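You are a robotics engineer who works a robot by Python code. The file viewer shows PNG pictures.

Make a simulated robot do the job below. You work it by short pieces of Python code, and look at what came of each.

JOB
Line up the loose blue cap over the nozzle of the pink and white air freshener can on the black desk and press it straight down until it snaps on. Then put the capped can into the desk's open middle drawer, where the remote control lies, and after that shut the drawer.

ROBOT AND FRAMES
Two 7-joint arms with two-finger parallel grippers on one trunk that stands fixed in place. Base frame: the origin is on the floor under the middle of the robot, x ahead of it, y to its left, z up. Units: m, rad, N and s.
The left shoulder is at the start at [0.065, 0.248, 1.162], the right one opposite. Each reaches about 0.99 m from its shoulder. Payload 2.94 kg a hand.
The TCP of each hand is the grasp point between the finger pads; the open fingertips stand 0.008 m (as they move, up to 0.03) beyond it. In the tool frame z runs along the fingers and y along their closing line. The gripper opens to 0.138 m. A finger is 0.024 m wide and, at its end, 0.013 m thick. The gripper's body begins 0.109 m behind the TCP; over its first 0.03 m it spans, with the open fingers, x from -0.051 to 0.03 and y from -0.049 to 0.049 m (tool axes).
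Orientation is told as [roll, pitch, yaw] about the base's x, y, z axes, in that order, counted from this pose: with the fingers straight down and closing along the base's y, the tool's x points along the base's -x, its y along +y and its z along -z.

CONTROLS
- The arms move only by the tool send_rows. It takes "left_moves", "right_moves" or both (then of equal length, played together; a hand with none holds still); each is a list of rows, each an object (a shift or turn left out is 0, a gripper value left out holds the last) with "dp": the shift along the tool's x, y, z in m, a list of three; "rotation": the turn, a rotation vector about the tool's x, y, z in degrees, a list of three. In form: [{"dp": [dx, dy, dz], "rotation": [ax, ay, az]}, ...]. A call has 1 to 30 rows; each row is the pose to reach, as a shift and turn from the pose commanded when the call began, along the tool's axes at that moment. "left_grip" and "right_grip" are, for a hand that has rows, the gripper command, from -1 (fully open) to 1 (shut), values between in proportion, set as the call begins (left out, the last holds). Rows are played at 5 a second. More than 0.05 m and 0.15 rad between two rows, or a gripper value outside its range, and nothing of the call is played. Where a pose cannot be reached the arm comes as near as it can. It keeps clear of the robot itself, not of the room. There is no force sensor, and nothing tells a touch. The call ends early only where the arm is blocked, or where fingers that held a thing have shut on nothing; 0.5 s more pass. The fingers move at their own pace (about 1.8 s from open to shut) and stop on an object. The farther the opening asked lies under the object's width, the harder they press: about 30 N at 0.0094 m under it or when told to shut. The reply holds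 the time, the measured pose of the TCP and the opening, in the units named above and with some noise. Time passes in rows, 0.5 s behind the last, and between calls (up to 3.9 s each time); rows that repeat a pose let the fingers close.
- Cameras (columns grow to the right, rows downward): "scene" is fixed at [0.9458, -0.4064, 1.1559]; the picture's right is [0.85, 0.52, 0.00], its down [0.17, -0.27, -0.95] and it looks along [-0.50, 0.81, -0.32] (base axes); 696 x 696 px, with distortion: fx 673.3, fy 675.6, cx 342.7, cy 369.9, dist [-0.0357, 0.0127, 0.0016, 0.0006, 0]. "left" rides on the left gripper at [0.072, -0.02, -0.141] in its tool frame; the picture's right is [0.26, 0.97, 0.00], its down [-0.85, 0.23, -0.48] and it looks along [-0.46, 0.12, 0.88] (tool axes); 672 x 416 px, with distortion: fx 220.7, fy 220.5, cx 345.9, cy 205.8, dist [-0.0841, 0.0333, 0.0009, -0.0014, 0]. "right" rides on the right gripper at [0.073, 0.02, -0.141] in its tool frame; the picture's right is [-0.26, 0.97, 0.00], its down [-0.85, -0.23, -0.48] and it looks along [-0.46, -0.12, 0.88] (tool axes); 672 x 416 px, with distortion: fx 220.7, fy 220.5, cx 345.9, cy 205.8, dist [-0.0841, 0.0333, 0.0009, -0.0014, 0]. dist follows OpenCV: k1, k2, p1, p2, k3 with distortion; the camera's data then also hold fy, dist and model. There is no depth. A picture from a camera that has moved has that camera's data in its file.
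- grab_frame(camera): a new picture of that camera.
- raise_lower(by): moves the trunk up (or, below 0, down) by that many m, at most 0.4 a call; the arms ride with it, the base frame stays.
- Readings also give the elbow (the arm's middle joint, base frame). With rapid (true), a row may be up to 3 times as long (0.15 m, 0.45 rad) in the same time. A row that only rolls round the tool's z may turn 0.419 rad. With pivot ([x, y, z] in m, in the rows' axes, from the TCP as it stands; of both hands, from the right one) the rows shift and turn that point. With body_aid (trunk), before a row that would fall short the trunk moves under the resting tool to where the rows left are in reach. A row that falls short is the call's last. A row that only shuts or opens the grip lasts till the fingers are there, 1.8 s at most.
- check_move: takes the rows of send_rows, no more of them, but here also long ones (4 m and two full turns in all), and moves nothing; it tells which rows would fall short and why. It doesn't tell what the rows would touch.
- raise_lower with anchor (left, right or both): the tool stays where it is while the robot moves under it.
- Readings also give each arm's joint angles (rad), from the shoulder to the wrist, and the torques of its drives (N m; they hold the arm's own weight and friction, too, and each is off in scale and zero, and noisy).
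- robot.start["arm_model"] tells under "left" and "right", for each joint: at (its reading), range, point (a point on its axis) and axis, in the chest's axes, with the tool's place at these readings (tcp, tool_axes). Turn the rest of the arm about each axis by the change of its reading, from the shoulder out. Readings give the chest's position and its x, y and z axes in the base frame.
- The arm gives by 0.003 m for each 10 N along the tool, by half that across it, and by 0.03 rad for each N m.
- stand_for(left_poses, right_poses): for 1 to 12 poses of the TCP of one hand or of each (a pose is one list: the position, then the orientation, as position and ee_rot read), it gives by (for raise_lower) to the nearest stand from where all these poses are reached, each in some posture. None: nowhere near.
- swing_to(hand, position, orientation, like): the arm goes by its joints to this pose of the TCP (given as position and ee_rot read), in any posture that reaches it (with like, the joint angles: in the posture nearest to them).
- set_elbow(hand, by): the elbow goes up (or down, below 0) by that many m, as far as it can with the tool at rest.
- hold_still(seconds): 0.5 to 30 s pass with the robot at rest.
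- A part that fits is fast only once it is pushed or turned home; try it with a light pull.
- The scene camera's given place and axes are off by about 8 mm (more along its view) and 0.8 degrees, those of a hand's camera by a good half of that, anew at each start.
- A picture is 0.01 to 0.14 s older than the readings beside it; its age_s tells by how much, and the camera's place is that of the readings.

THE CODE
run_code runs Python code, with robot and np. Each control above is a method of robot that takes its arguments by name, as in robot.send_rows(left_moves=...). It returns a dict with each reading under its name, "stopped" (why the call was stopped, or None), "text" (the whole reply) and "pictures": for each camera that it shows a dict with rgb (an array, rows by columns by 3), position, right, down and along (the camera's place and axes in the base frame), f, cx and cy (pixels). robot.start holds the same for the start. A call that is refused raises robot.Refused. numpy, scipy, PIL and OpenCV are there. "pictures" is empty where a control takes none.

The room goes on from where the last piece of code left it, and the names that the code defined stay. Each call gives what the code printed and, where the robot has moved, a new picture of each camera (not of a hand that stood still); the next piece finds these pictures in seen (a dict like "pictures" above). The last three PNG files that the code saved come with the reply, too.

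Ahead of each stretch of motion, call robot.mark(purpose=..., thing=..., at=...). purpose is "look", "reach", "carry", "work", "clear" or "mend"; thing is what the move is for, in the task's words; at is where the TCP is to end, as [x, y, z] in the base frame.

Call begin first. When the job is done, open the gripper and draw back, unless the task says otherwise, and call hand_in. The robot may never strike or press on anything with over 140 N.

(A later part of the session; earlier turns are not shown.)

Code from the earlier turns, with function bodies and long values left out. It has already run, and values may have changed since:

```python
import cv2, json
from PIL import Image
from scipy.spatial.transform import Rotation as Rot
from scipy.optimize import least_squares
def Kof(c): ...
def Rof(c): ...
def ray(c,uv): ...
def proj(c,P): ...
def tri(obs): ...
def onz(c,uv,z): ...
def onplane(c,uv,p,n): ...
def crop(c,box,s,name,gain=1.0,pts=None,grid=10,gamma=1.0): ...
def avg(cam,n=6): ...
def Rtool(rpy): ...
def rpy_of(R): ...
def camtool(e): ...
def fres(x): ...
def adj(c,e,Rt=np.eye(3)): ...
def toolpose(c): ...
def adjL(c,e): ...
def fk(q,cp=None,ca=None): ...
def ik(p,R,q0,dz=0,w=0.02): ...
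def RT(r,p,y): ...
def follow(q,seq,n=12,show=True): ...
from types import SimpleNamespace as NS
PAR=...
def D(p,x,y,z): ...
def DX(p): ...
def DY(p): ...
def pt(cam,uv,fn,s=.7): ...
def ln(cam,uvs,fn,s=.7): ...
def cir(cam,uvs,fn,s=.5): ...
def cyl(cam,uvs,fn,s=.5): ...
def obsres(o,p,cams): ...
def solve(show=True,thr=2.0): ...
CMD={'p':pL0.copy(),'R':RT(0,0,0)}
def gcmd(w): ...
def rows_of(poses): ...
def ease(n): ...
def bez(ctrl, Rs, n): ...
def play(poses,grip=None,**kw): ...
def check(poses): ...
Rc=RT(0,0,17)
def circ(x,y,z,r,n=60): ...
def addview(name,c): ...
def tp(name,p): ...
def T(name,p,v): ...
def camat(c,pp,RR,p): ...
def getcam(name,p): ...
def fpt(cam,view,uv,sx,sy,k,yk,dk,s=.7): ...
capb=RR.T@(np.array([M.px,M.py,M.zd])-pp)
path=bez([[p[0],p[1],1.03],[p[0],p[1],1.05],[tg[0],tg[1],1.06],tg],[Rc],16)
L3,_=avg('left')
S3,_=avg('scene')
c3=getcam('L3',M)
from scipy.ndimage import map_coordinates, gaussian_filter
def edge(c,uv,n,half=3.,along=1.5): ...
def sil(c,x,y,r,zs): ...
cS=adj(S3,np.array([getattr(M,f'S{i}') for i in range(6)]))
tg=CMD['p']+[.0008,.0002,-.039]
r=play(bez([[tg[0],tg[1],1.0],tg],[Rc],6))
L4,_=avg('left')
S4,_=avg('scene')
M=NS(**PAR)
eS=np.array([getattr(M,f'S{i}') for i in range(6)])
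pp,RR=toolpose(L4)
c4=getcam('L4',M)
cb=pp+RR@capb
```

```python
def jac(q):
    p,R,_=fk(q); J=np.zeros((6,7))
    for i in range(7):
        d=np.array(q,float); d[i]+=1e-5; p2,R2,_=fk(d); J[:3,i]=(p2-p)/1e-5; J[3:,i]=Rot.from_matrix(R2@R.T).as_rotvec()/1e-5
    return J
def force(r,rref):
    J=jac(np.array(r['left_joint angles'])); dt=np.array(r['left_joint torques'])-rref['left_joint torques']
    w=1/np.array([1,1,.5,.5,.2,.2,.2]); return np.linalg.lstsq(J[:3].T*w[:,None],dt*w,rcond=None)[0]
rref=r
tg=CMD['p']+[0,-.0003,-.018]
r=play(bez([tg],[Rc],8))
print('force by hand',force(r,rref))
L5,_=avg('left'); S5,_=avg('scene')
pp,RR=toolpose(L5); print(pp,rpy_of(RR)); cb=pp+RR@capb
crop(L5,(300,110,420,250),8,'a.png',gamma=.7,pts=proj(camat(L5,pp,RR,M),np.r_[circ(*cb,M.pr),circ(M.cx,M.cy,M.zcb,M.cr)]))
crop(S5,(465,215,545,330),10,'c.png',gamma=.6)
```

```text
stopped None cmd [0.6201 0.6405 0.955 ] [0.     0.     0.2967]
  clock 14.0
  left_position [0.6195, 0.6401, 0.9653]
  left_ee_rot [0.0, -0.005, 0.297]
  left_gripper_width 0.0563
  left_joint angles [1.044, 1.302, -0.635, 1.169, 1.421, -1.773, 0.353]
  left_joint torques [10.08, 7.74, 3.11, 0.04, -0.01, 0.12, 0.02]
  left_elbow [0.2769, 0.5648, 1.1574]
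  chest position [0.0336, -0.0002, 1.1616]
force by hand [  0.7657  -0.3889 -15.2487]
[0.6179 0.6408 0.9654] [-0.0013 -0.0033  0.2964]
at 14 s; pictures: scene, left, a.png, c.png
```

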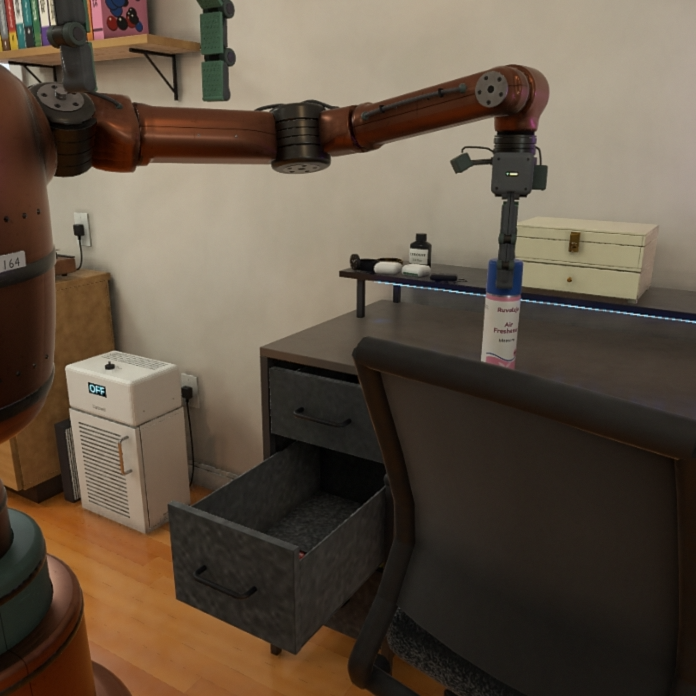

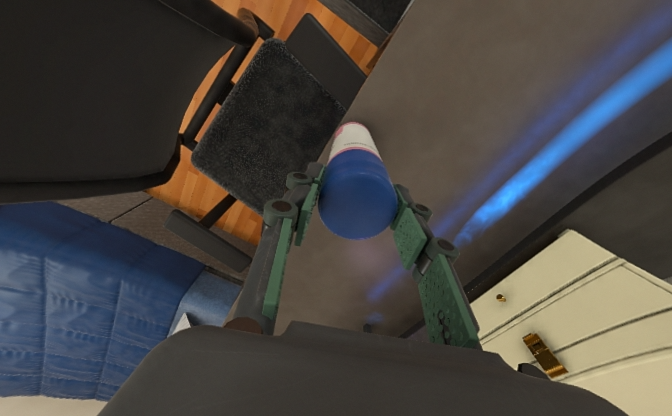

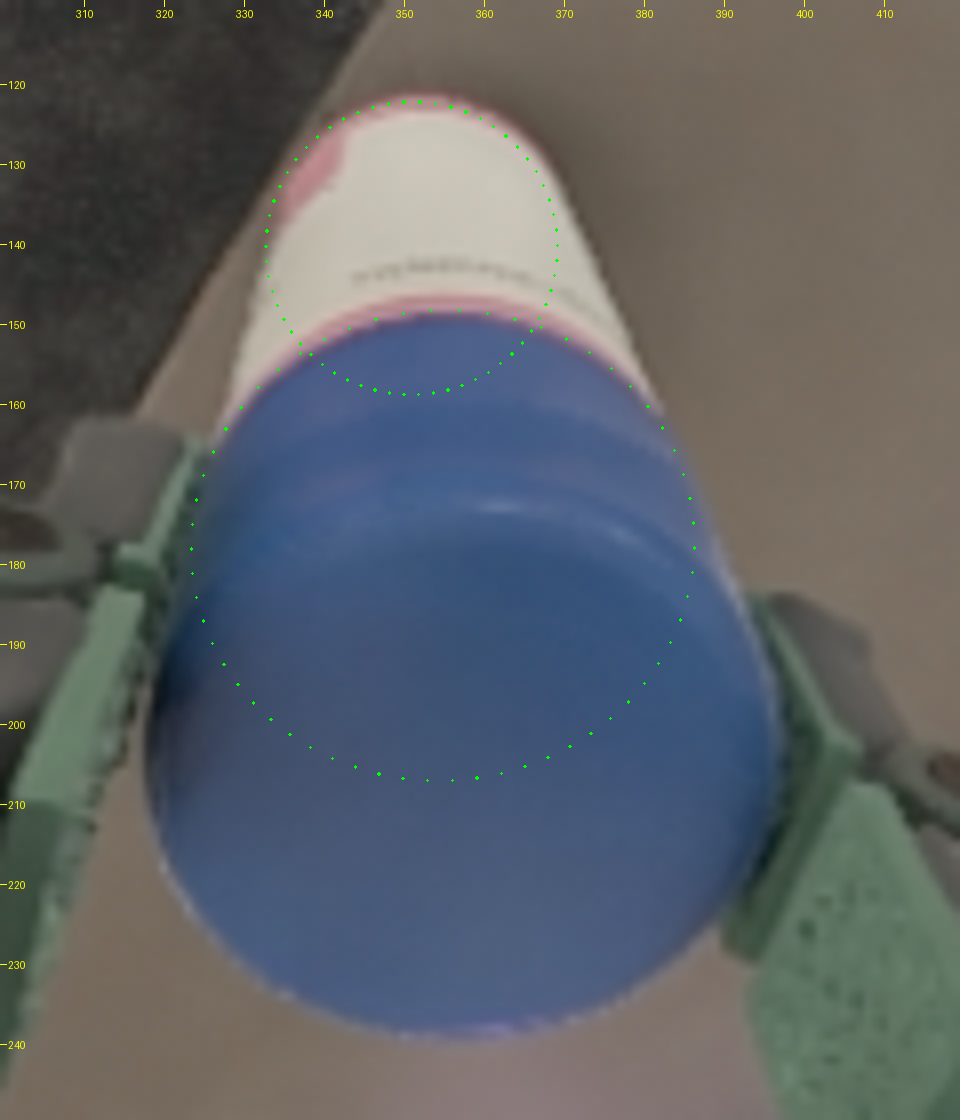

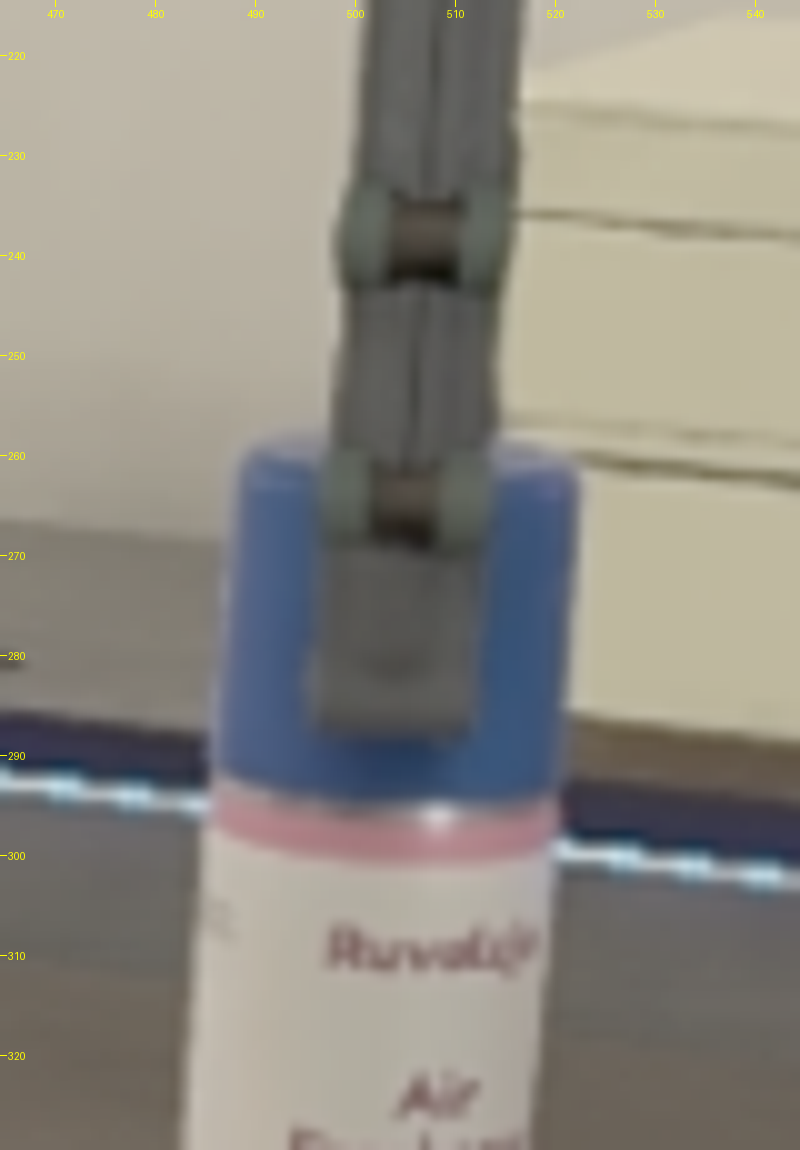

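```python
S6,fr=avg('scene'); L6,frl=avg('left')
box=(470,250,535,375)
ims=[S4,S5,S6]+[f['pictures']['scene'] for f in fr[:2]]
out=np.concatenate([cv2.resize((np.clip(c['rgb'][box[1]:box[3],box[0]:box[2]]/255,0,1)**.6*255).astype(np.uint8),None,fx=5,fy=5,interpolation=cv2.INTER_CUBIC) for c in ims],1)
Image.fromarray(out).save('a.png')
print([toolpose(f['pictures']['left'])[0] for f in frl])
print(*sil(adj(S6,eS),M.cx,M.cy,M.cr,[.83,.85,.87,.89,.905,.94,.95,.96]),sep='\n')
```

```text
[array([0.6179, 0.6408, 0.9654]), array([0.6179, 0.6408, 0.9654]), array([0.6179, 0.6408, 0.9654]), array([0.6179, 0.6408, 0.9654]), array([0.6179, 0.6408, 0.9654]), array([0.6179, 0.6408, 0.9654])]
[0.9523 0.3053]
[[ 0.83    0.1512 55.3325 87.0297 38.5228]
 [ 0.85    0.3945 55.6291 85.7636 55.6001]
 [ 0.87    0.3617 55.6761 92.3352 63.0994]
 [ 0.89    0.457  55.9902 88.5163 65.1767]
 [ 0.905   0.5426 55.9489 88.1698 69.3587]
 [ 0.94    1.2556 53.616  23.1823 90.5176]
 [ 0.95    1.21   53.0842 32.6876 89.9574]
 [ 0.96    1.0297 53.3306 33.535  99.4301]]
at 14 s; pictures: a.png
```

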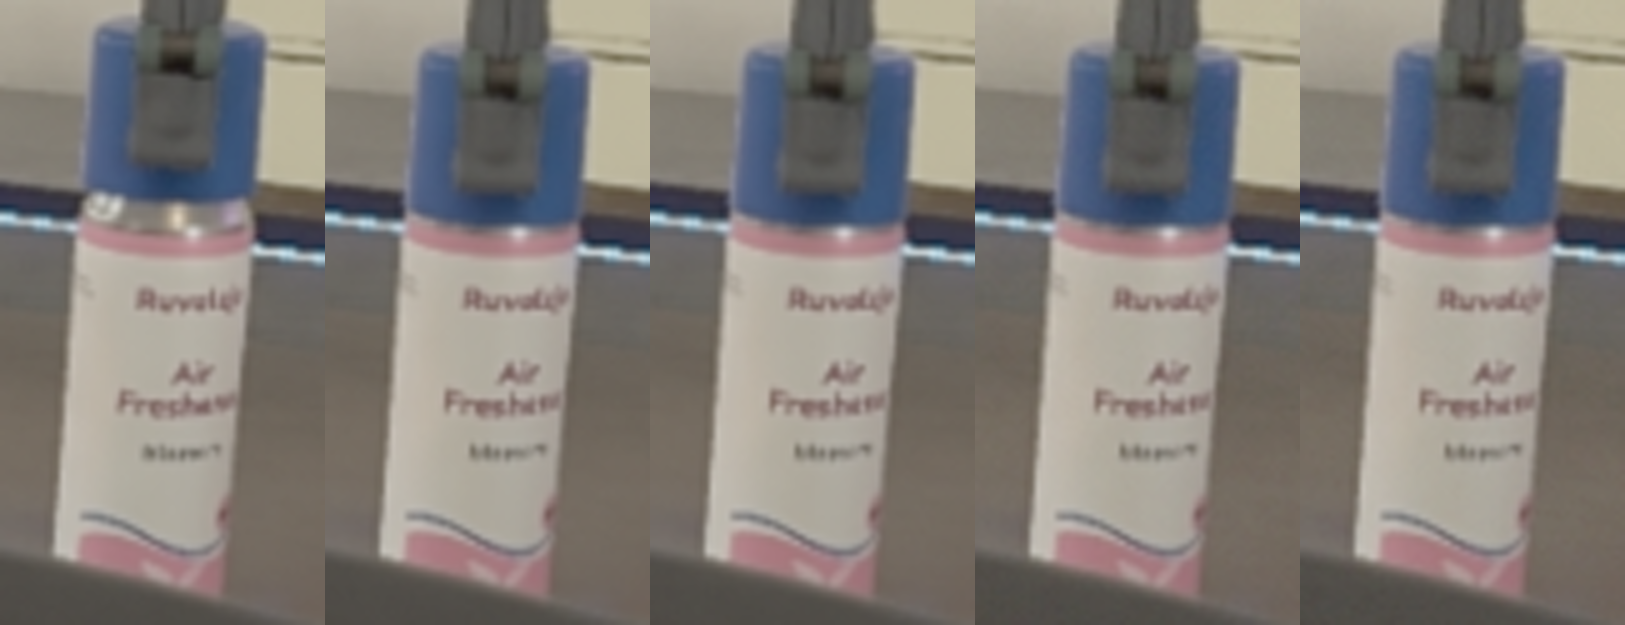

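```python
tg=CMD['p']+[0,-.0003,-.010]
r=play(bez([tg],[Rc],4))
print('force by hand',force(r,rref))
L7,_=avg('left'); S7,_=avg('scene')
pp,RR=toolpose(L7); print(pp,rpy_of(RR)); cb=pp+RR@capb
def strip(ims,box,s,name,gam=.6):
    Image.fromarray(np.concatenate([cv2.resize((np.clip(c['rgb'][box[1]:box[3],box[0]:box[2]]/255,0,1)**gam*255).astype(np.uint8),None,fx=s,fy=s,interpolation=cv2.INTER_CUBIC) for c in ims],1)).save(name)
strip([S6,S7],(470,250,535,330),10,'a.png'); strip([L6,L7],(305,110,410,250),7,'b.png')
```

```text
stopped None cmd [0.6201 0.6402 0.945 ] [0.     0.     0.2967]
  clock 15.4
  left_position [0.6189, 0.6401, 0.9572]
  left_ee_rot [0.002, -0.005, 0.293]
  left_gripper_width 0.0561
  left_joint angles [1.026, 1.3, -0.634, 1.18, 1.415, -1.759, 0.356]
  left_joint torques [8.89, 6.86, 2.19, 0.34, 0.7, 0.14, 0.19]
  left_elbow [0.2715, 0.5626, 1.1514]
  chest position [0.0335, -0.0001, 1.1614]
force by hand [  0.5011  -2.0651 -17.8373]
[0.6178 0.6405 0.9579] [ 0.003  -0.0064  0.2921]
at 15 s; pictures: scene, left, a.png, b.png
```

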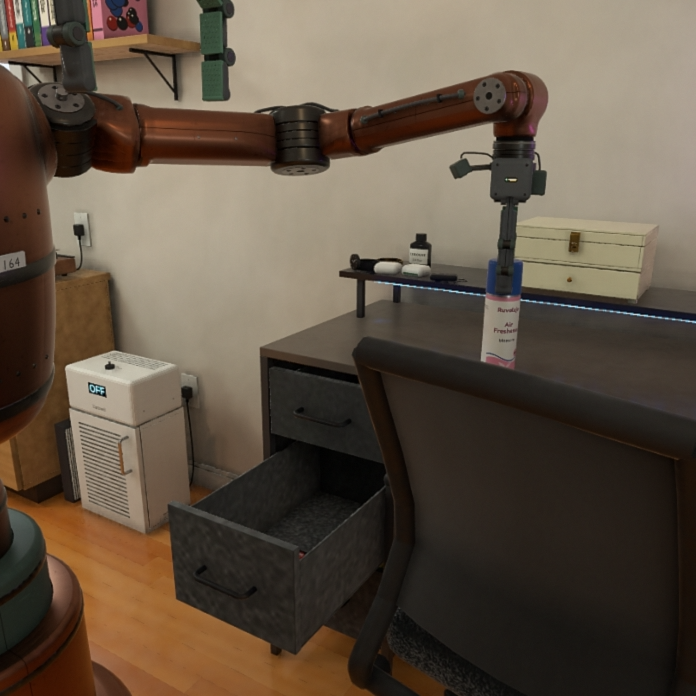

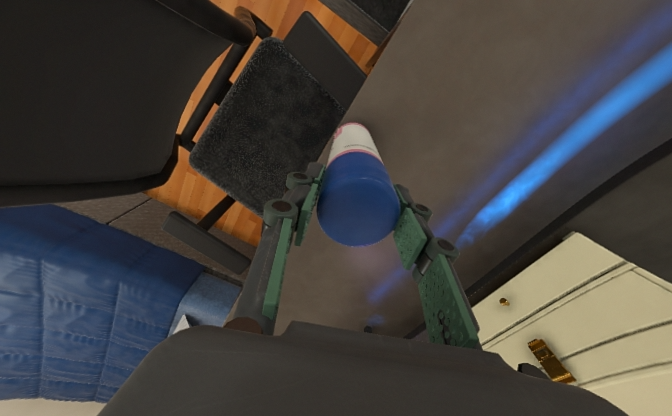

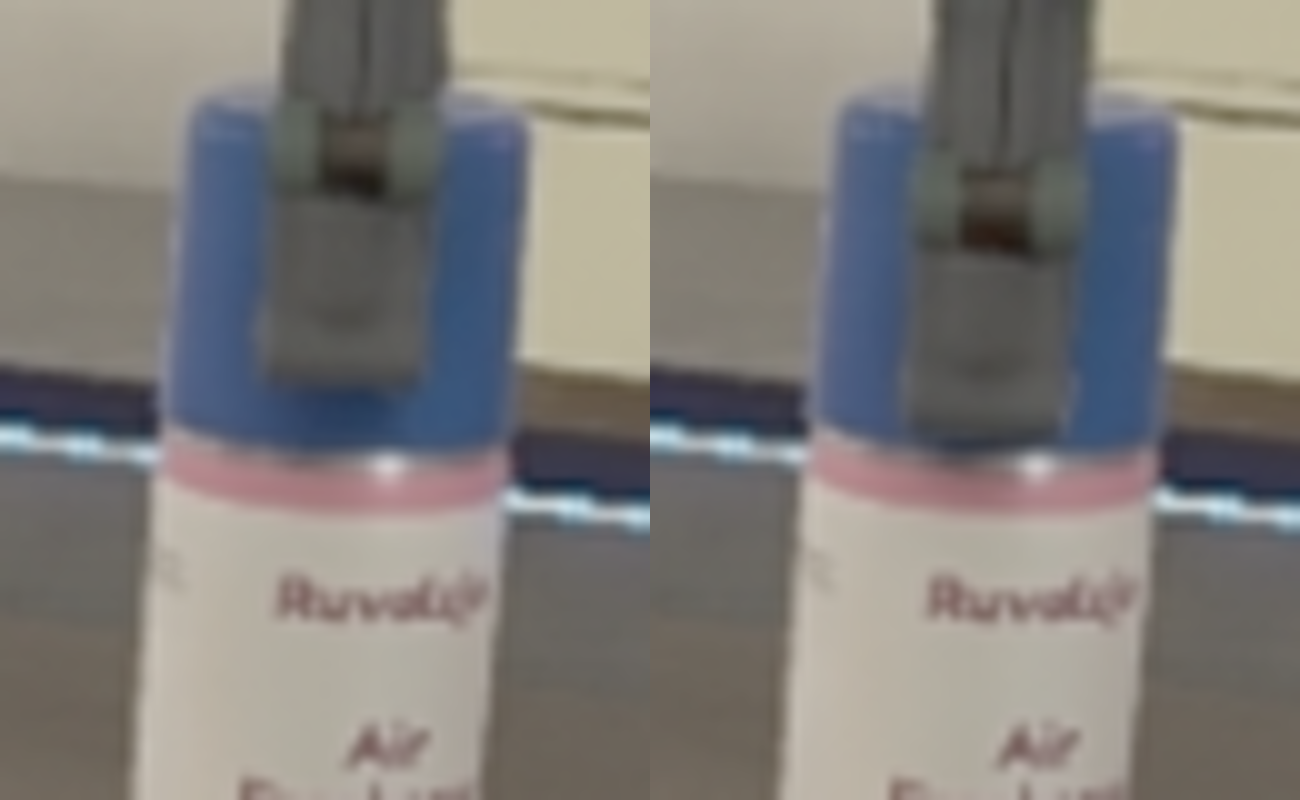

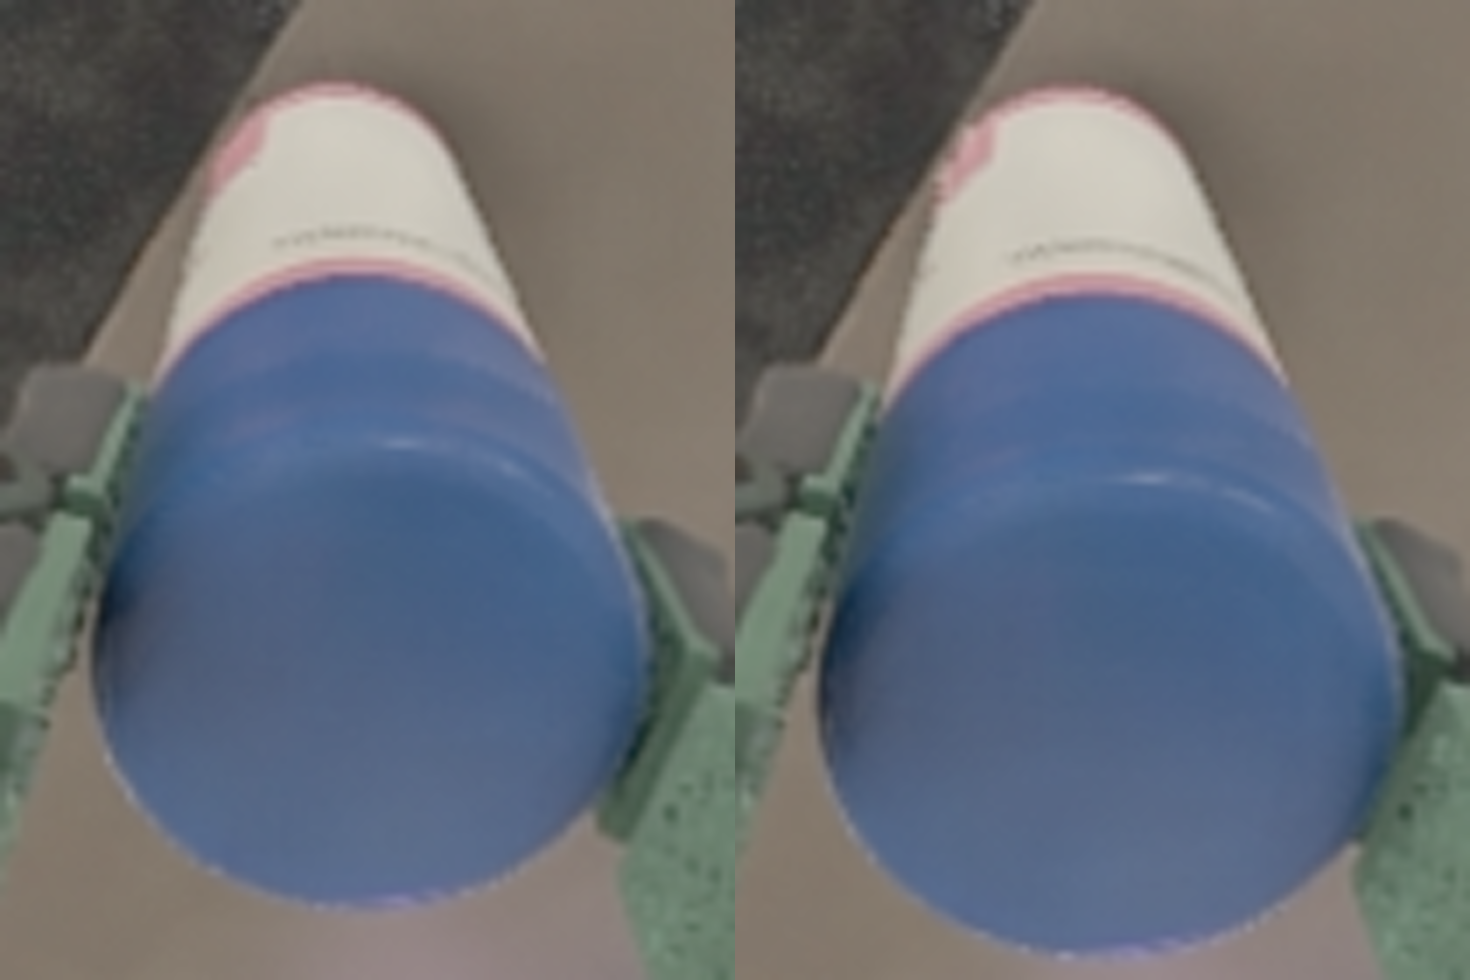

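```python
tg=CMD['p']+[0,0,.024]
robot.mark(purpose='work',thing='blue cap: light pull to check the snap',at=[float(v) for v in tg])
r=play(bez([tg],[Rc],6))
print('force by hand',force(r,rref))
L8,_=avg('left'); S8,_=avg('scene')
pp,RR=toolpose(L8); print(pp,rpy_of(RR))
strip([S7,S8],(470,240,535,375),8,'a.png'); strip([L7,L8],(305,110,410,250),7,'b.png')
```

```text
stopped None cmd [0.6201 0.6402 0.969 ] [0.     0.     0.2967]
  clock 17.4
  left_position [0.6191, 0.6394, 0.9691]
  left_ee_rot [0.001, 0.003, 0.297]
  left_gripper_width 0.0561
  left_joint angles [1.051, 1.304, -0.63, 1.173, 1.421, -1.792, 0.358]
  left_joint torques [19.95, 13.71, 8.48, 0.9, -1.17, -0.38, 0.12]
  left_elbow [0.2772, 0.5628, 1.156]
  chest position [0.0348, 0.0012, 1.162]
force by hand [-1.0428 -0.6608  3.2317]
[0.619  0.6397 0.9692] [-0.0003  0.0027  0.2971]
at 17 s; pictures: scene, left, a.png, b.png
```

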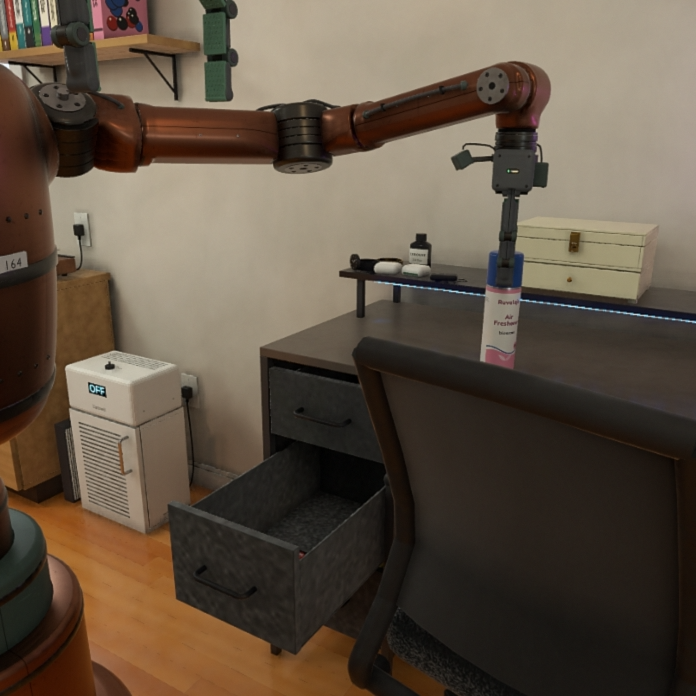

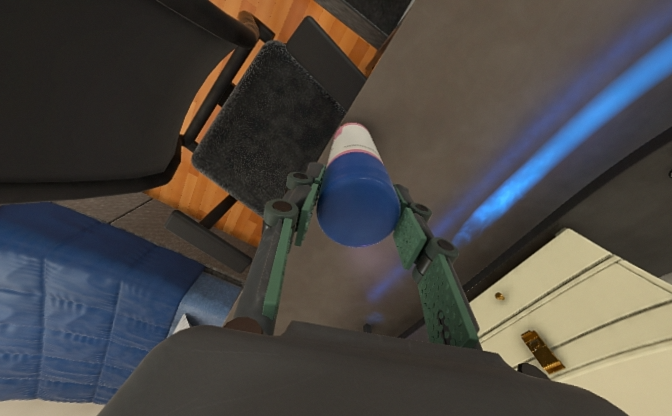

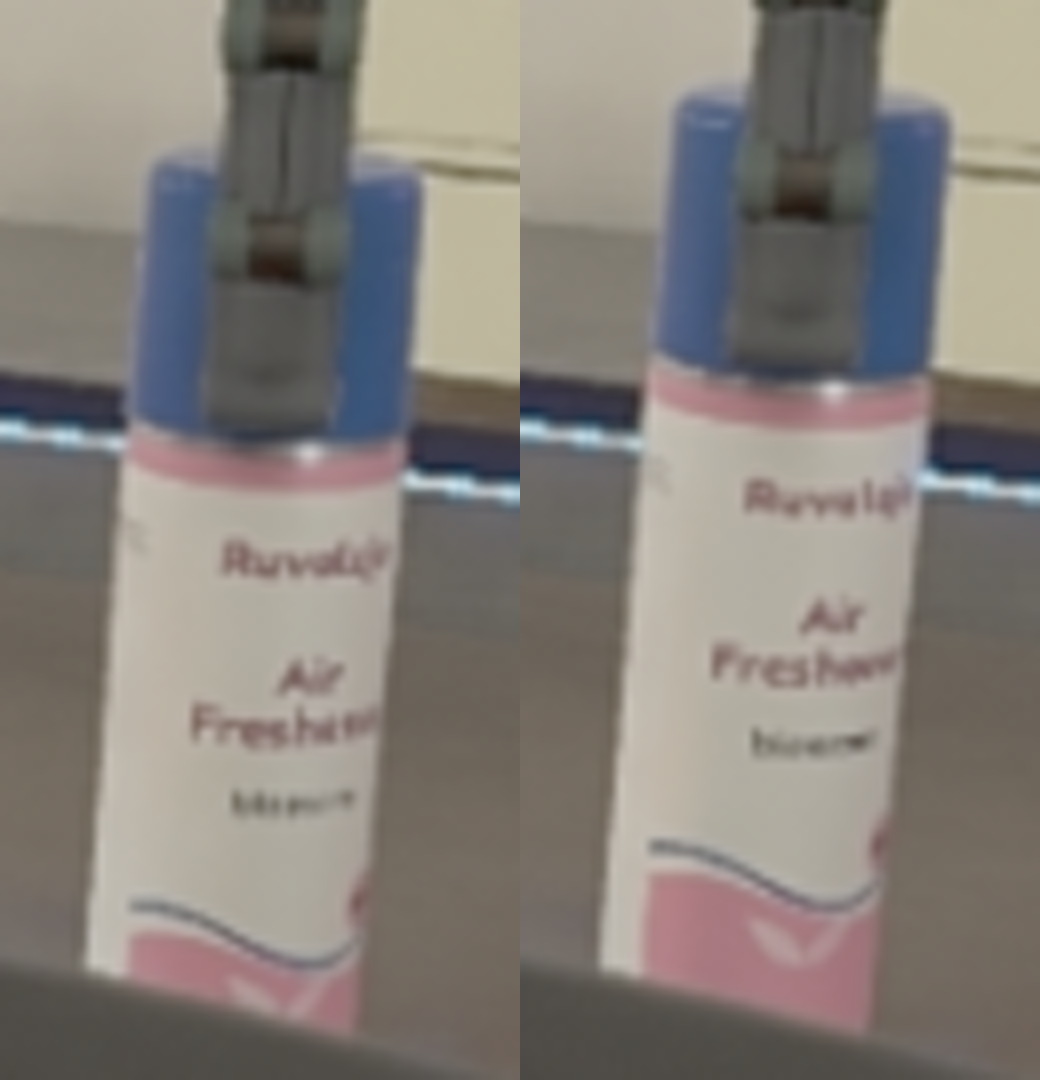

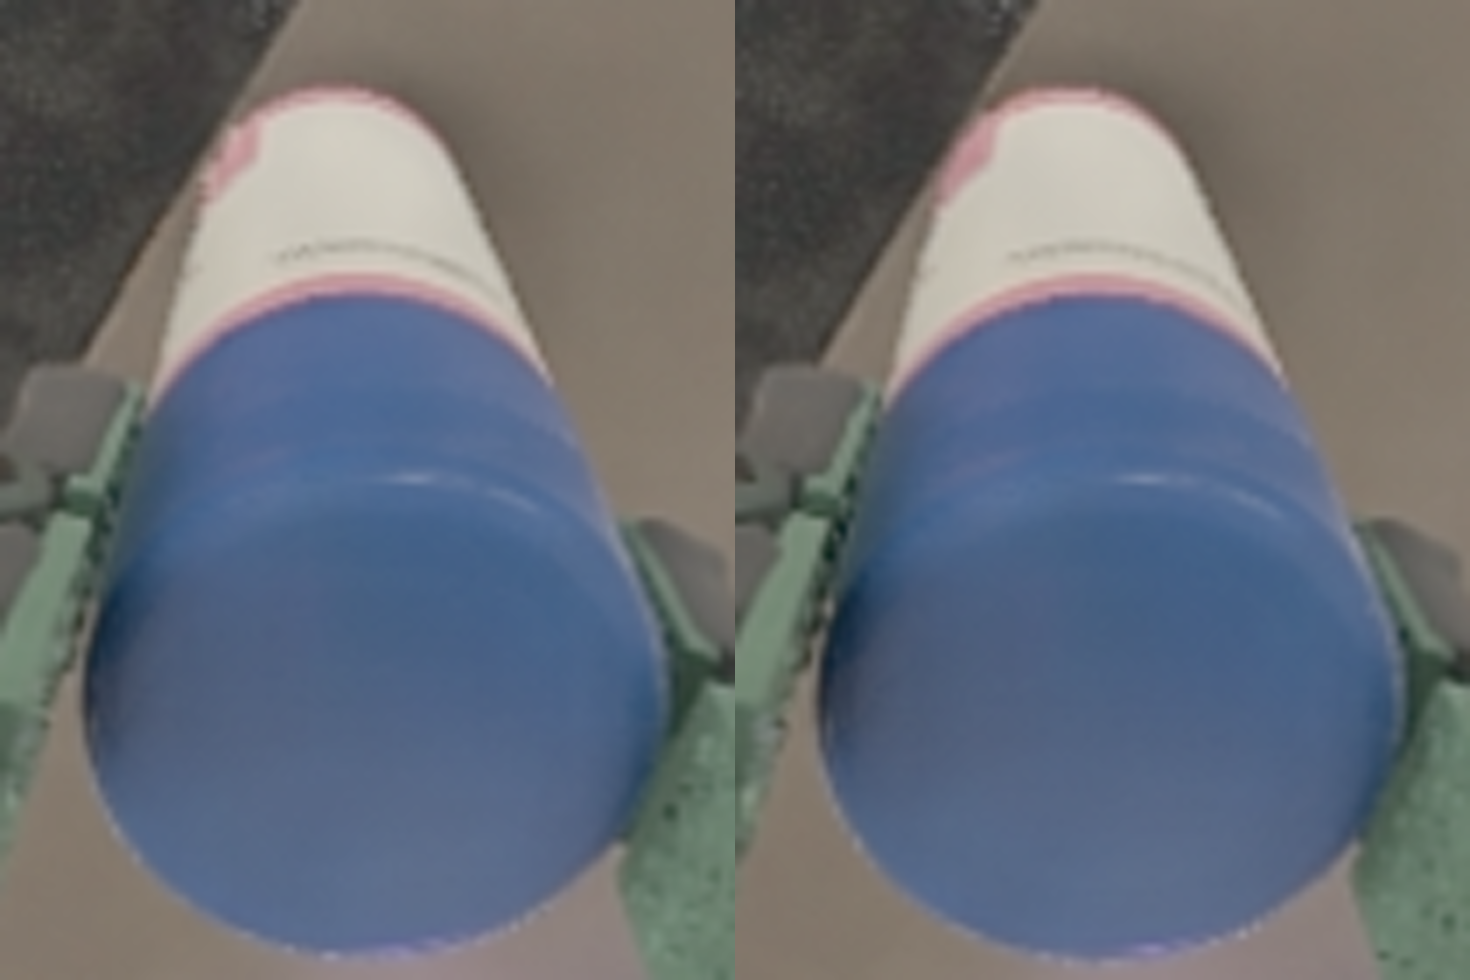

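```python
c0=getcam('L0',M)
for uv in [(308.5,46.5),(353.5,60),(351,73),(306.5,59.5)]: print('remote',onz(c0,uv,.378))
for uv in [(376,40),(364.5,80),(370,60)]: print('top handle',onz(c0,uv,.646))
ct=camtool(np.array([getattr(M,f'L{i}') for i in range(6)]))
f=least_squares(lambda x:np.r_[proj(ct,[x[0],-x[1],x[2]])[0]-(216.5,170.5),proj(ct,x)[0]-(489.3,239.3)],[.015,.08,-.03]); print('knuckle',f.x,f.fun)
for uv in [(199.5,172),(216,165.5),(232,172)]: print(onplane(ct,uv,f.x-[.001,0,0],[1,0,0]))
for uv in [(159,206.5),(132.5,213),(184,208)]: print('k2',onplane(ct,uv,f.x,[1,0,0]))
cS=getcam('S',M); pp,RR=tp('L0',M)
for nm,uv,y in [('cam',(327,39),-.026),('cam',(334.5,55),-.026),('cam',(339,32),-.026),('body',(356.5,68),-.049),('body',(390,66),-.049),('body',(358,29),-.049)]:
    print(nm,RR.T@(onplane(cS,uv,pp+RR@[0,y,0],RR[:,1])-pp))
crop(S8,(440,50,560,300),5,'a.png',gamma=.6)
for uv in [(453,157),(461,169),(467,149),(473,162),(493,152),(493,190),(535,190),(548,165),(548,187),(497,130),(537,130),(550,90),(515,63)]:
    pp,RR=toolpose(L8); print(uv,RR.T@(onplane(cS,uv,pp+RR@[0,-.025,0],RR[:,1])-pp))
```

```text
remote [0.2706 0.3788 0.378 ]
remote [0.2687 0.5388 0.378 ]
remote [0.3102 0.5416 0.378 ]
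remote [0.3107 0.3798 0.378 ]
top handle [0.2436 0.58   0.646 ]
top handle [0.3334 0.5793 0.646 ]
top handle [0.2873 0.5791 0.646 ]
knuckle [ 0.0125  0.0823 -0.0301] [-0.0534  0.2158  0.0648 -0.2558]
[ 0.0115 -0.089  -0.0342]
[ 0.0115 -0.0869 -0.0219]
[ 0.0115 -0.0763 -0.0251]
k2 [ 0.0125 -0.0829 -0.0701]
k2 [ 0.0125 -0.0869 -0.0768]
k2 [ 0.0125 -0.0754 -0.0676]
cam [ 0.0931 -0.026  -0.1655]
cam [ 0.0793 -0.026  -0.142 ]
cam [ 0.0714 -0.026  -0.1738]
body [ 0.0262 -0.049  -0.1191]
body [-0.0297 -0.049  -0.1193]
body [ 0.0245 -0.049  -0.1717]
(453, 157) [ 0.0902 -0.025  -0.1623]
(461, 169) [ 0.077 -0.025 -0.145]
(467, 149) [ 0.0698 -0.025  -0.1743]
(473, 162) [ 0.0596 -0.025  -0.1556]
(493, 152) [ 0.0309 -0.025  -0.1706]
(493, 190) [ 0.0268 -0.025  -0.1152]
(535, 190) [-0.0352 -0.025  -0.117 ]
(548, 165) [-0.0505 -0.025  -0.1535]
(548, 187) [-0.0536 -0.025  -0.122 ]
(497, 130) [ 0.0274 -0.025  -0.2019]
(537, 130) [-0.0302 -0.025  -0.2025]
(550, 90) [-0.0434 -0.025  -0.2573]
(515, 63) [ 0.0088 -0.025  -0.2938]
at 17 s; pictures: a.png
```

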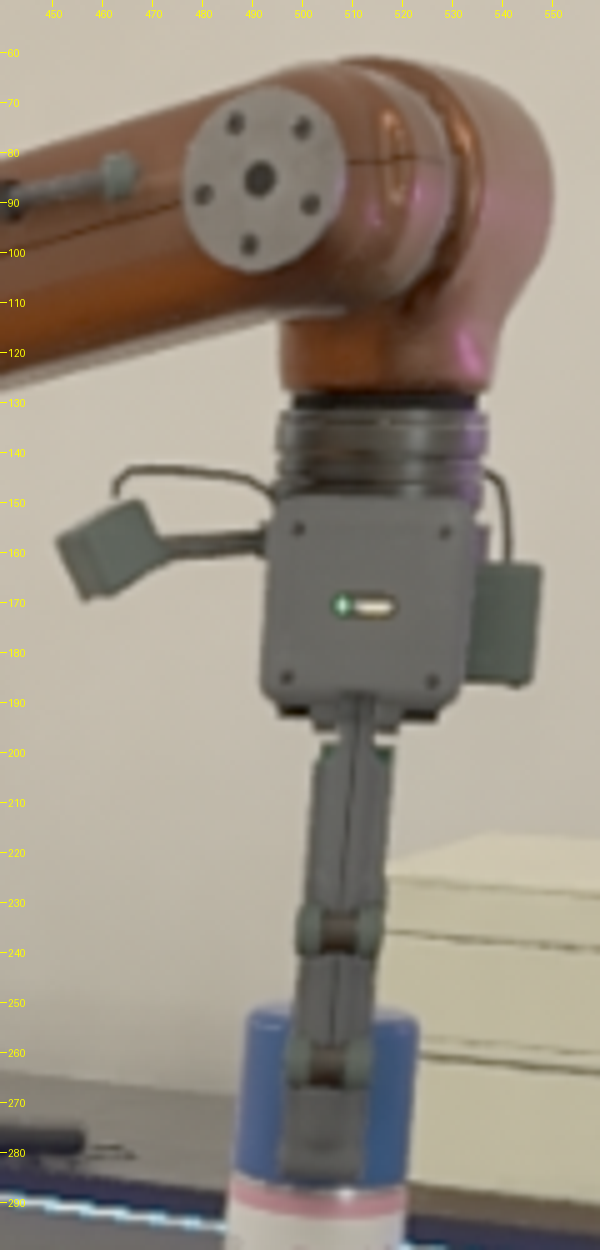

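```python
qn=np.array(r['left_joint angles'])
def Ry(a): return Rot.from_euler('y',a,degrees=True).as_matrix()
def Rx(a): return Rot.from_euler('x',a,degrees=True).as_matrix()
Rpl=Ry(-8)@RT(0,0,90); print(Rpl)
for psi in (40,50):
    d=np.array([np.cos(np.radians(psi)),np.sin(np.radians(psi)),0]); c=np.array([.619,.652,.85])
    seq=[([.619,.652,.958],Rc,0,''),(c+[0,0,.055]-.006*d,RT(0,-45,(psi+17)/2),0,'half'),(c-0.013*d,RT(0,-90,psi),0,'grasp'),(c-0.013*d+[0,0,.03],RT(0,-90,psi),0,'lift'),([.47,.52,.86],RT(0,-65,psi+5),0,'mid0'),([.39,.45,.78],RT(0,-30,70),0,'mid'),([.35,.43,.66],Rpl,0,'above'),([.361,.46,.40],Rpl,0,'place'),([.34,.46,.60],Rpl,0,'up')]
    q=follow(qn,seq)
    for yw in (90,60,30,0):
        print(' yaw',yw)
        seq2=[seq[-1],([.3,.26,.60],RT(0,0,yw),0,'front'),([.29,.26,.50],Rx(15)@RT(0,0,yw),0,'front2'),([.29,.58,.50],Rx(35)@RT(0,0,yw),0,'shut')]
        follow(q,seq2)
for uv in [(52,330),(48,400),(25,425),(10,505),(45,560),(50,600),(82,610),(92,690)]:
    o,dd=ray(cS,uv); t=-(o[:2]@dd[:2])/(dd[:2]@dd[:2]); P=o+t*dd; print('body',uv,P,np.hypot(*P[:2]))
```

```text
[[-0.     -0.9903  0.1392]
 [-1.      0.      0.    ]
 [-0.     -0.1392 -0.9903]]
half     [ 0.16  1.55 -0.36  1.89  0.67 -0.9   1.27] 0.0 elbow [0.107 0.621 1.141] wrist [0.455 0.561 1.087]
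grasp    [ 0.05  0.93 -0.35  1.54 -0.93 -0.95  2.  ] 0.0 elbow [0.078 0.542 0.926] wrist [0.412 0.478 0.85 ]
lift     [ 0.04  0.96 -0.32  1.62 -0.86 -0.97  1.93] 0.0 elbow [0.076 0.55  0.936] wrist [0.412 0.478 0.88 ]
mid0     [-0.15  0.93 -0.35  2.29 -0.42 -1.5   1.53] 0.0 elbow [0.011 0.543 0.93 ] wrist [0.305 0.355 0.969]
mid      [ 0.05  0.99 -0.44  2.43  0.36 -1.99  2.02] 0.001 elbow [0.077 0.553 0.941] wrist [0.346 0.329 1.003]
above    [-0.27  0.78 -0.12  2.26  0.62 -1.54  2.04] 0.0 elbow [-0.033  0.509  0.904] wrist [0.314 0.43  0.915]
place    [-0.08  0.56 -0.35  1.42  0.48 -0.95  1.79] 0.0 elbow [0.021 0.44  0.838] wrist [0.325 0.46  0.655]
up       [-0.3   0.77 -0.15  2.09  0.6  -1.36  1.95] 0.0 elbow [-0.046  0.505  0.904] wrist [0.304 0.46  0.855]
 yaw 90
front    [-0.17  0.52 -0.54  2.24  0.3  -1.73  2.25] 0.0 elbow [-0.015  0.421  0.833] wrist [0.3   0.26  0.857]
front2   [-0.11  0.43 -0.76  1.88 -0.02 -1.62  2.37] 0.0 elbow [0.002 0.386 0.814] wrist [0.29  0.193 0.748]
shut     [-0.17  0.8  -0.57  1.64  0.02 -1.35  2.27] 0.0 elbow [-0.005  0.504  0.891] wrist [0.29  0.432 0.71 ]
 yaw 60
front    [-0.11  0.67 -0.65  2.26  0.38 -1.66  1.88] 0.0 elbow [0.01  0.466 0.857] wrist [0.3   0.26  0.857]
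front2   [-0.03  0.53 -0.88  1.9   0.07 -1.61  1.98] 0.0 elbow [0.029 0.419 0.826] wrist [0.29  0.193 0.748]
shut     [-0.11  0.9  -0.72  1.66  0.09 -1.34  1.88] 0.0 elbow [0.018 0.53  0.914] wrist [0.29  0.432 0.71 ]
 yaw 30
front    [-0.03  0.79 -0.76  2.28  0.44 -1.58  1.49] 0.0 elbow [0.038 0.5   0.881] wrist [0.3   0.26  0.857]
front2   [ 0.04  0.62 -0.98  1.92  0.15 -1.6   1.57] 0.0 elbow [0.056 0.443 0.839] wrist [0.29  0.193 0.748]
shut     [-0.04  0.99 -0.86  1.68  0.15 -1.32  1.46] 0.0 elbow [0.041 0.548 0.934] wrist [0.29  0.433 0.71 ]
 yaw 0
front    [ 0.04  0.89 -0.86  2.29  0.48 -1.52  1.07] 0.0 elbow [0.066 0.524 0.904] wrist [0.3   0.26  0.857]
front2   [ 0.11  0.68 -1.08  1.94  0.21 -1.57  1.14] 0.0 elbow [0.082 0.461 0.851] wrist [0.29  0.193 0.748]
shut     [ 0.03  1.05 -1.    1.69  0.2  -1.3   1.03] 0.0 elbow [0.063 0.56  0.95 ] wrist [0.29  0.433 0.71 ]
half     [ 0.23  1.52 -0.41  1.9   0.64 -1.    1.35] 0.0 elbow [0.117 0.619 1.134] wrist [0.464 0.547 1.087]
grasp    [ 0.21  1.   -0.6   1.54 -0.75 -1.27  2.01] 0.0 elbow [0.127 0.55  0.946] wrist [0.445 0.445 0.85 ]
lift     [ 0.2   1.04 -0.57  1.61 -0.7  -1.29  1.95] 0.0 elbow [0.125 0.559 0.958] wrist [0.445 0.445 0.88 ]
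mid0     [ 0.01  0.97 -0.5   2.26 -0.37 -1.76  1.67] 0.0 elbow [0.065 0.549 0.935] wrist [0.336 0.329 0.969]
mid      [ 0.05  0.99 -0.44  2.43  0.36 -1.99  2.02] 0.001 elbow [0.077 0.553 0.941] wrist [0.346 0.329 1.003]
above    [-0.27  0.78 -0.12  2.26  0.62 -1.54  2.04] 0.0 elbow [-0.033  0.509  0.904] wrist [0.314 0.43  0.915]
place    [-0.08  0.56 -0.35  1.42  0.48 -0.95  1.79] 0.0 elbow [0.021 0.44  0.838] wrist [0.325 0.46  0.655]
up       [-0.3   0.77 -0.15  2.09  0.6  -1.36  1.95] 0.0 elbow [-0.046  0.505  0.904] wrist [0.304 0.46  0.855]
 yaw 90
front    [-0.17  0.52 -0.54  2.25  0.3  -1.73  2.26] 0.0 elbow [-0.015  0.421  0.833] wrist [0.3   0.26  0.857]
front2   [-0.11  0.43 -0.76  1.88 -0.02 -1.62  2.37] 0.0 elbow [0.002 0.386 0.814] wrist [0.29  0.193 0.748]
shut     [-0.17  0.8  -0.57  1.64  0.02 -1.35  2.27] 0.0 elbow [-0.005  0.504  0.891] wrist [0.29  0.432 0.71 ]
 yaw 60
front    [-0.11  0.67 -0.65  2.26  0.38 -1.66  1.88] 0.0 elbow [0.01  0.466 0.857] wrist [0.3   0.26  0.857]
front2   [-0.03  0.53 -0.88  1.9   0.07 -1.61  1.98] 0.0 elbow [0.029 0.419 0.826] wrist [0.29  0.193 0.748]
shut     [-0.11  0.9  -0.72  1.66  0.09 -1.34  1.88] 0.0 elbow [0.018 0.53  0.914] wrist [0.29  0.432 0.71 ]
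 yaw 30
front    [-0.03  0.79 -0.76  2.28  0.44 -1.58  1.49] 0.0 elbow [0.038 0.5   0.881] wrist [0.3   0.26  0.857]
front2   [ 0.04  0.62 -0.98  1.92  0.15 -1.6   1.57] 0.0 elbow [0.056 0.443 0.839] wrist [0.29  0.193 0.748]
shut     [-0.04  0.99 -0.86  1.68  0.15 -1.32  1.46] 0.0 elbow [0.041 0.548 0.934] wrist [0.29  0.433 0.71 ]
 yaw 0
front    [ 0.04  0.89 -0.86  2.29  0.48 -1.51  1.07] 0.0 elbow [0.066 0.524 0.904] wrist [0.3   0.26  0.857]
front2   [ 0.11  0.68 -1.08  1.94  0.21 -1.57  1.14] 0.0 elbow [0.082 0.461 0.851] wrist [0.29  0.193 0.748]
shut     [ 0.03  1.05 -1.    1.69  0.2  -1.3   1.03] 0.0 elbow [0.063 0.56  0.95 ] wrist [0.29  0.433 0.71 ]
body (52, 330) [0.1128 0.1648 0.8948] 0.19964059103943485
body (48, 400) [0.0996 0.1513 0.7885] 0.18114891767360936
body (25, 425) [0.0753 0.1237 0.7527] 0.14486364278866087
body (10, 505) [0.0519 0.0929 0.6257] 0.10644426078828169
body (45, 560) [0.0737 0.1217 0.5187] 0.14229954818370236
body (50, 600) [0.0722 0.1198 0.4426] 0.13987768047656038
body (82, 610) [0.1027 0.1546 0.4127] 0.1856191896569422
body (92, 690) [0.1003 0.1521 0.2441] 0.18219047595880944
at 17 s; pictures: none, as the robot has not moved
```

```python
tg=np.array([CMD['p'][0],CMD['p'][1]+.012,.956])
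robot.mark(purpose='carry',thing='capped can, back on the desk for a side grip',at=[float(v) for v in tg])
r=play(bez([[tg[0],tg[1],.969],tg],[Rc],5))
print('force by hand',force(r,rref))
cpos=np.array(r['left_position'])
if r['left_position'][2]>.9555 and force(r,rref)[2]<2.0:
    robot.mark(purpose='clear',thing='blue cap',at=[float(v) for v in tg])
    r=play([(CMD['p'],CMD['R'])],gcmd(.10))
```

```text
stopped None cmd [0.6201 0.6522 0.956 ] [0.     0.     0.2967]
  clock 18.7
  left_position [0.6209, 0.6504, 0.9578]
  left_ee_rot [0.001, 0.003, 0.297]
  left_gripper_width 0.0561
  left_joint angles [1.044, 1.292, -0.637, 1.127, 1.407, -1.768, 0.318]
  left_joint torques [18.92, 13.03, 7.93, 1.65, -1.28, -0.15, 0.06]
  left_elbow [0.2786, 0.5651, 1.1504]
  chest position [0.0347, 0.0012, 1.162]
force by hand [-0.0564 -0.3696  1.6108]
stopped None cmd [0.6201 0.6522 0.956 ] [0.     0.     0.2967]
  clock 19.7
  left_position [0.6194, 0.6512, 0.9574]
  left_ee_rot [0.001, 0.003, 0.297]
  left_gripper_width 0.1002
  left_joint angles [1.042, 1.292, -0.637, 1.129, 1.407, -1.768, 0.319]
  left_joint torques [17.74, 13.25, 7.39, 2.2, -1.03, -0.27, 0.1]
  left_elbow [0.2758, 0.5607, 1.1521]
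  chest position [0.0345, 0.0008, 1.1621]
at 20 s; pictures: scene, left
```

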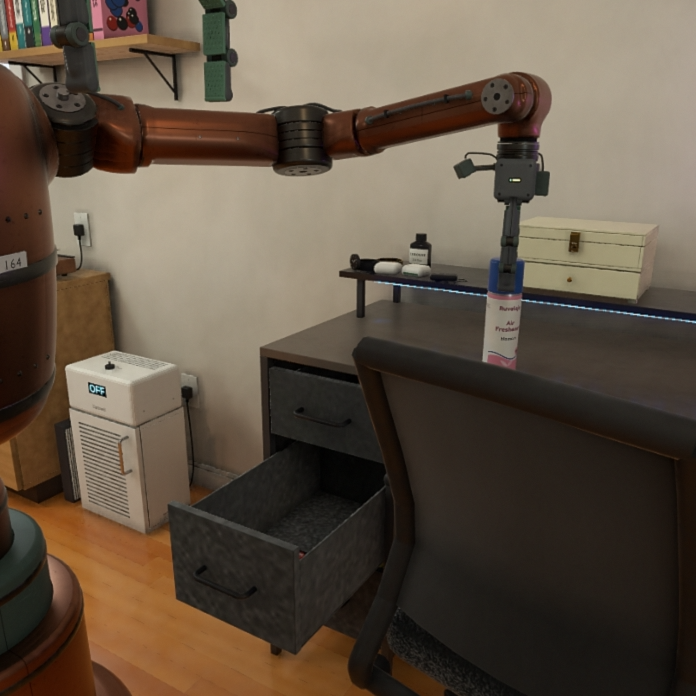

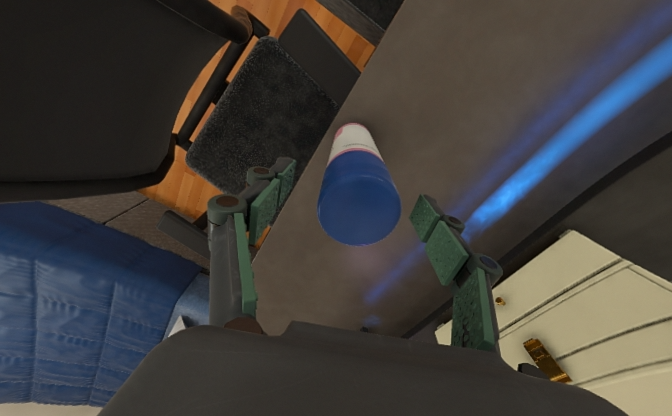

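```python
L9,_=avg('left'); S9,_=avg('scene'); pp,RR=toolpose(L9); print(pp)
can=np.array([.6195,.6513])
print(*sil(adj(S9,eS),*can,M.cr,[.85,.87,.89,.905]),sep='\n'); print(*sil(camat(L9,pp,RR,M),*can,M.cr,[.8,.83,.85,.87]),sep='\n')
def boxpts(x,y,z,n=5): return np.array([[a,b,c] for a in np.linspace(*x,n) for b in np.linspace(*y,n) for c in np.linspace(*z,n)])
def tipz(w): return np.interp(w,[0,.03,.056,.09,.12,.138],[.029,.03,.029,.0235,.015,.0075])
def gpts(w):
    t=tipz(w);h=w/2
    fing=np.concatenate([np.r_[boxpts((-.012,.012),(s*h,s*(h+.014)),(t-.075,t)),boxpts((-.014,.014),(s*(h+.004),s*(h+.0215)),(t-.086,t-.029)),[[x,s*(h*(1-u)+.018*u),(t-.08)*(1-u)-.105*u] for u in np.linspace(0,1,6) for x in (-.012,.012)]] for s in (-1,1)])
    body=np.r_[boxpts((-.032,.032),(-.049,.049),(-.175,-.109)),boxpts((-.054,-.03),(-.03,.03),(-.16,-.118))]
    cam=boxpts((.05,.095),(-.05,0),(-.178,-.135)); wr=boxpts((-.045,.045),(-.045,.045),(-.30,-.175))
    return dict(fing=fing,body=body,cam=cam,wrist=wr)
def dbox(P,lo_,hi_):
    d=np.maximum(np.array(lo_)-P,P-np.array(hi_)); return (np.linalg.norm(np.maximum(d,0),axis=1)+np.minimum(d.max(1),0)).min()
def dcan(P): 
    a=np.hypot(*(P[:,:2]-can).T)-.028; b=P[:,2]-.977; return (np.hypot(np.maximum(a,0),np.maximum(b,0))+np.minimum(np.maximum(a,b),0)).min()
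psi=42; dg=np.array([np.cos(np.radians(psi)),np.sin(np.radians(psi)),0])
def trap(n,a=.25):
    t=(np.arange(n)+.5)/n; v=np.minimum(1,np.minimum(t,1-t)/a); v=np.sin(v*np.pi/2); return np.cumsum(v)/v.sum()
path=[]
for t in trap(16):
    yw=17+(psi-17)*t; d=np.array([np.cos(np.radians(yw)),np.sin(np.radians(yw)),0])
    p=np.r_[CMD['p'][:2],.956+(.851-.956)*t**1.4]-d*(.014*t+.006*np.sin(np.pi*t))
    path.append((p,RT(0,-90*t,yw)))
for p,R in path:
    G={k:p+v@R.T for k,v in gpts(.11).items()}
    print(p,{k:round(dcan(v),3) for k,v in G.items()},'desk',round(min(dbox(v,[.13,.611,.3],[1.5,1.2,.758]) for v in G.values()),3))
check(path);
```

```text
[0.62   0.6512 0.9563]
[0.9534 0.3016]
[[ 0.85   -1.8948 55.4746 82.007  60.5349]
 [ 0.87   -1.7819 55.9509 83.4235 63.127 ]
 [ 0.89   -1.8762 56.092  80.3522 63.4672]
 [ 0.905  -1.9062 56.0643 91.5225 64.1925]]
[ 0.6181 -0.7861]
[[ 0.8    -0.5377 56.5733 95.8904 80.6267]
 [ 0.83   -0.3715 56.3589 97.4891 60.4246]
 [ 0.85   -0.507  56.2371 94.6008 68.8305]
 [ 0.87   -0.4479 56.2495 85.5124 64.0209]]
[0.6196 0.6521 0.9557] {'fing': np.float64(0.026), 'body': np.float64(0.087), 'cam': np.float64(0.115), 'wrist': np.float64(0.153)} desk 0.18
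[0.6183 0.6517 0.9541] {'fing': np.float64(0.026), 'body': np.float64(0.084), 'cam': np.float64(0.113), 'wrist': np.float64(0.15)} desk 0.177
[0.6164 0.6509 0.9506] {'fing': np.float64(0.026), 'body': np.float64(0.078), 'cam': np.float64(0.109), 'wrist': np.float64(0.144)} desk 0.173
[0.6143 0.6499 0.9453] {'fing': np.float64(0.026), 'body': np.float64(0.072), 'cam': np.float64(0.105), 'wrist': np.float64(0.138)} desk 0.167
[0.6125 0.6489 0.9391] {'fing': np.float64(0.026), 'body': np.float64(0.066), 'cam': np.float64(0.103), 'wrist': np.float64(0.132)} desk 0.16
[0.6109 0.6478 0.9321] {'fing': np.float64(0.026), 'body': np.float64(0.061), 'cam': np.float64(0.104), 'wrist': np.float64(0.127)} desk 0.153
[0.6096 0.6468 0.9244] {'fing': np.float64(0.026), 'body': np.float64(0.057), 'cam': np.float64(0.108), 'wrist': np.float64(0.123)} desk 0.145
[0.6088 0.6458 0.9162] {'fing': np.float64(0.026), 'body': np.float64(0.055), 'cam': np.float64(0.115), 'wrist': np.float64(0.121)} desk 0.137
[0.6082 0.645  0.9075] {'fing': np.float64(0.026), 'body': np.float64(0.056), 'cam': np.float64(0.122), 'wrist': np.float64(0.12)} desk 0.129
[0.608  0.6443 0.8983] {'fing': np.float64(0.027), 'body': np.float64(0.062), 'cam': np.float64(0.127), 'wrist': np.float64(0.123)} desk 0.121
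[0.608  0.6438 0.8886] {'fing': np.float64(0.027), 'body': np.float64(0.071), 'cam': np.float64(0.129), 'wrist': np.float64(0.129)} desk 0.112
[0.6083 0.6434 0.8785] {'fing': np.float64(0.027), 'body': np.float64(0.08), 'cam': np.float64(0.129), 'wrist': np.float64(0.139)} desk 0.094
[0.6088 0.6431 0.8683] {'fing': np.float64(0.027), 'body': np.float64(0.087), 'cam': np.float64(0.127), 'wrist': np.float64(0.149)} desk 0.076
[0.6092 0.643  0.8593] {'fing': np.float64(0.027), 'body': np.float64(0.091), 'cam': np.float64(0.124), 'wrist': np.float64(0.155)} desk 0.064
[0.6096 0.6429 0.8532] {'fing': np.float64(0.027), 'body': np.float64(0.093), 'cam': np.float64(0.121), 'wrist': np.float64(0.159)} desk 0.059
[0.6097 0.6429 0.851 ] {'fing': np.float64(0.027), 'body': np.float64(0.094), 'cam': np.float64(0.12), 'wrist': np.float64(0.16)} desk 0.058
every row is in reach
at 20 s; pictures: scene
```

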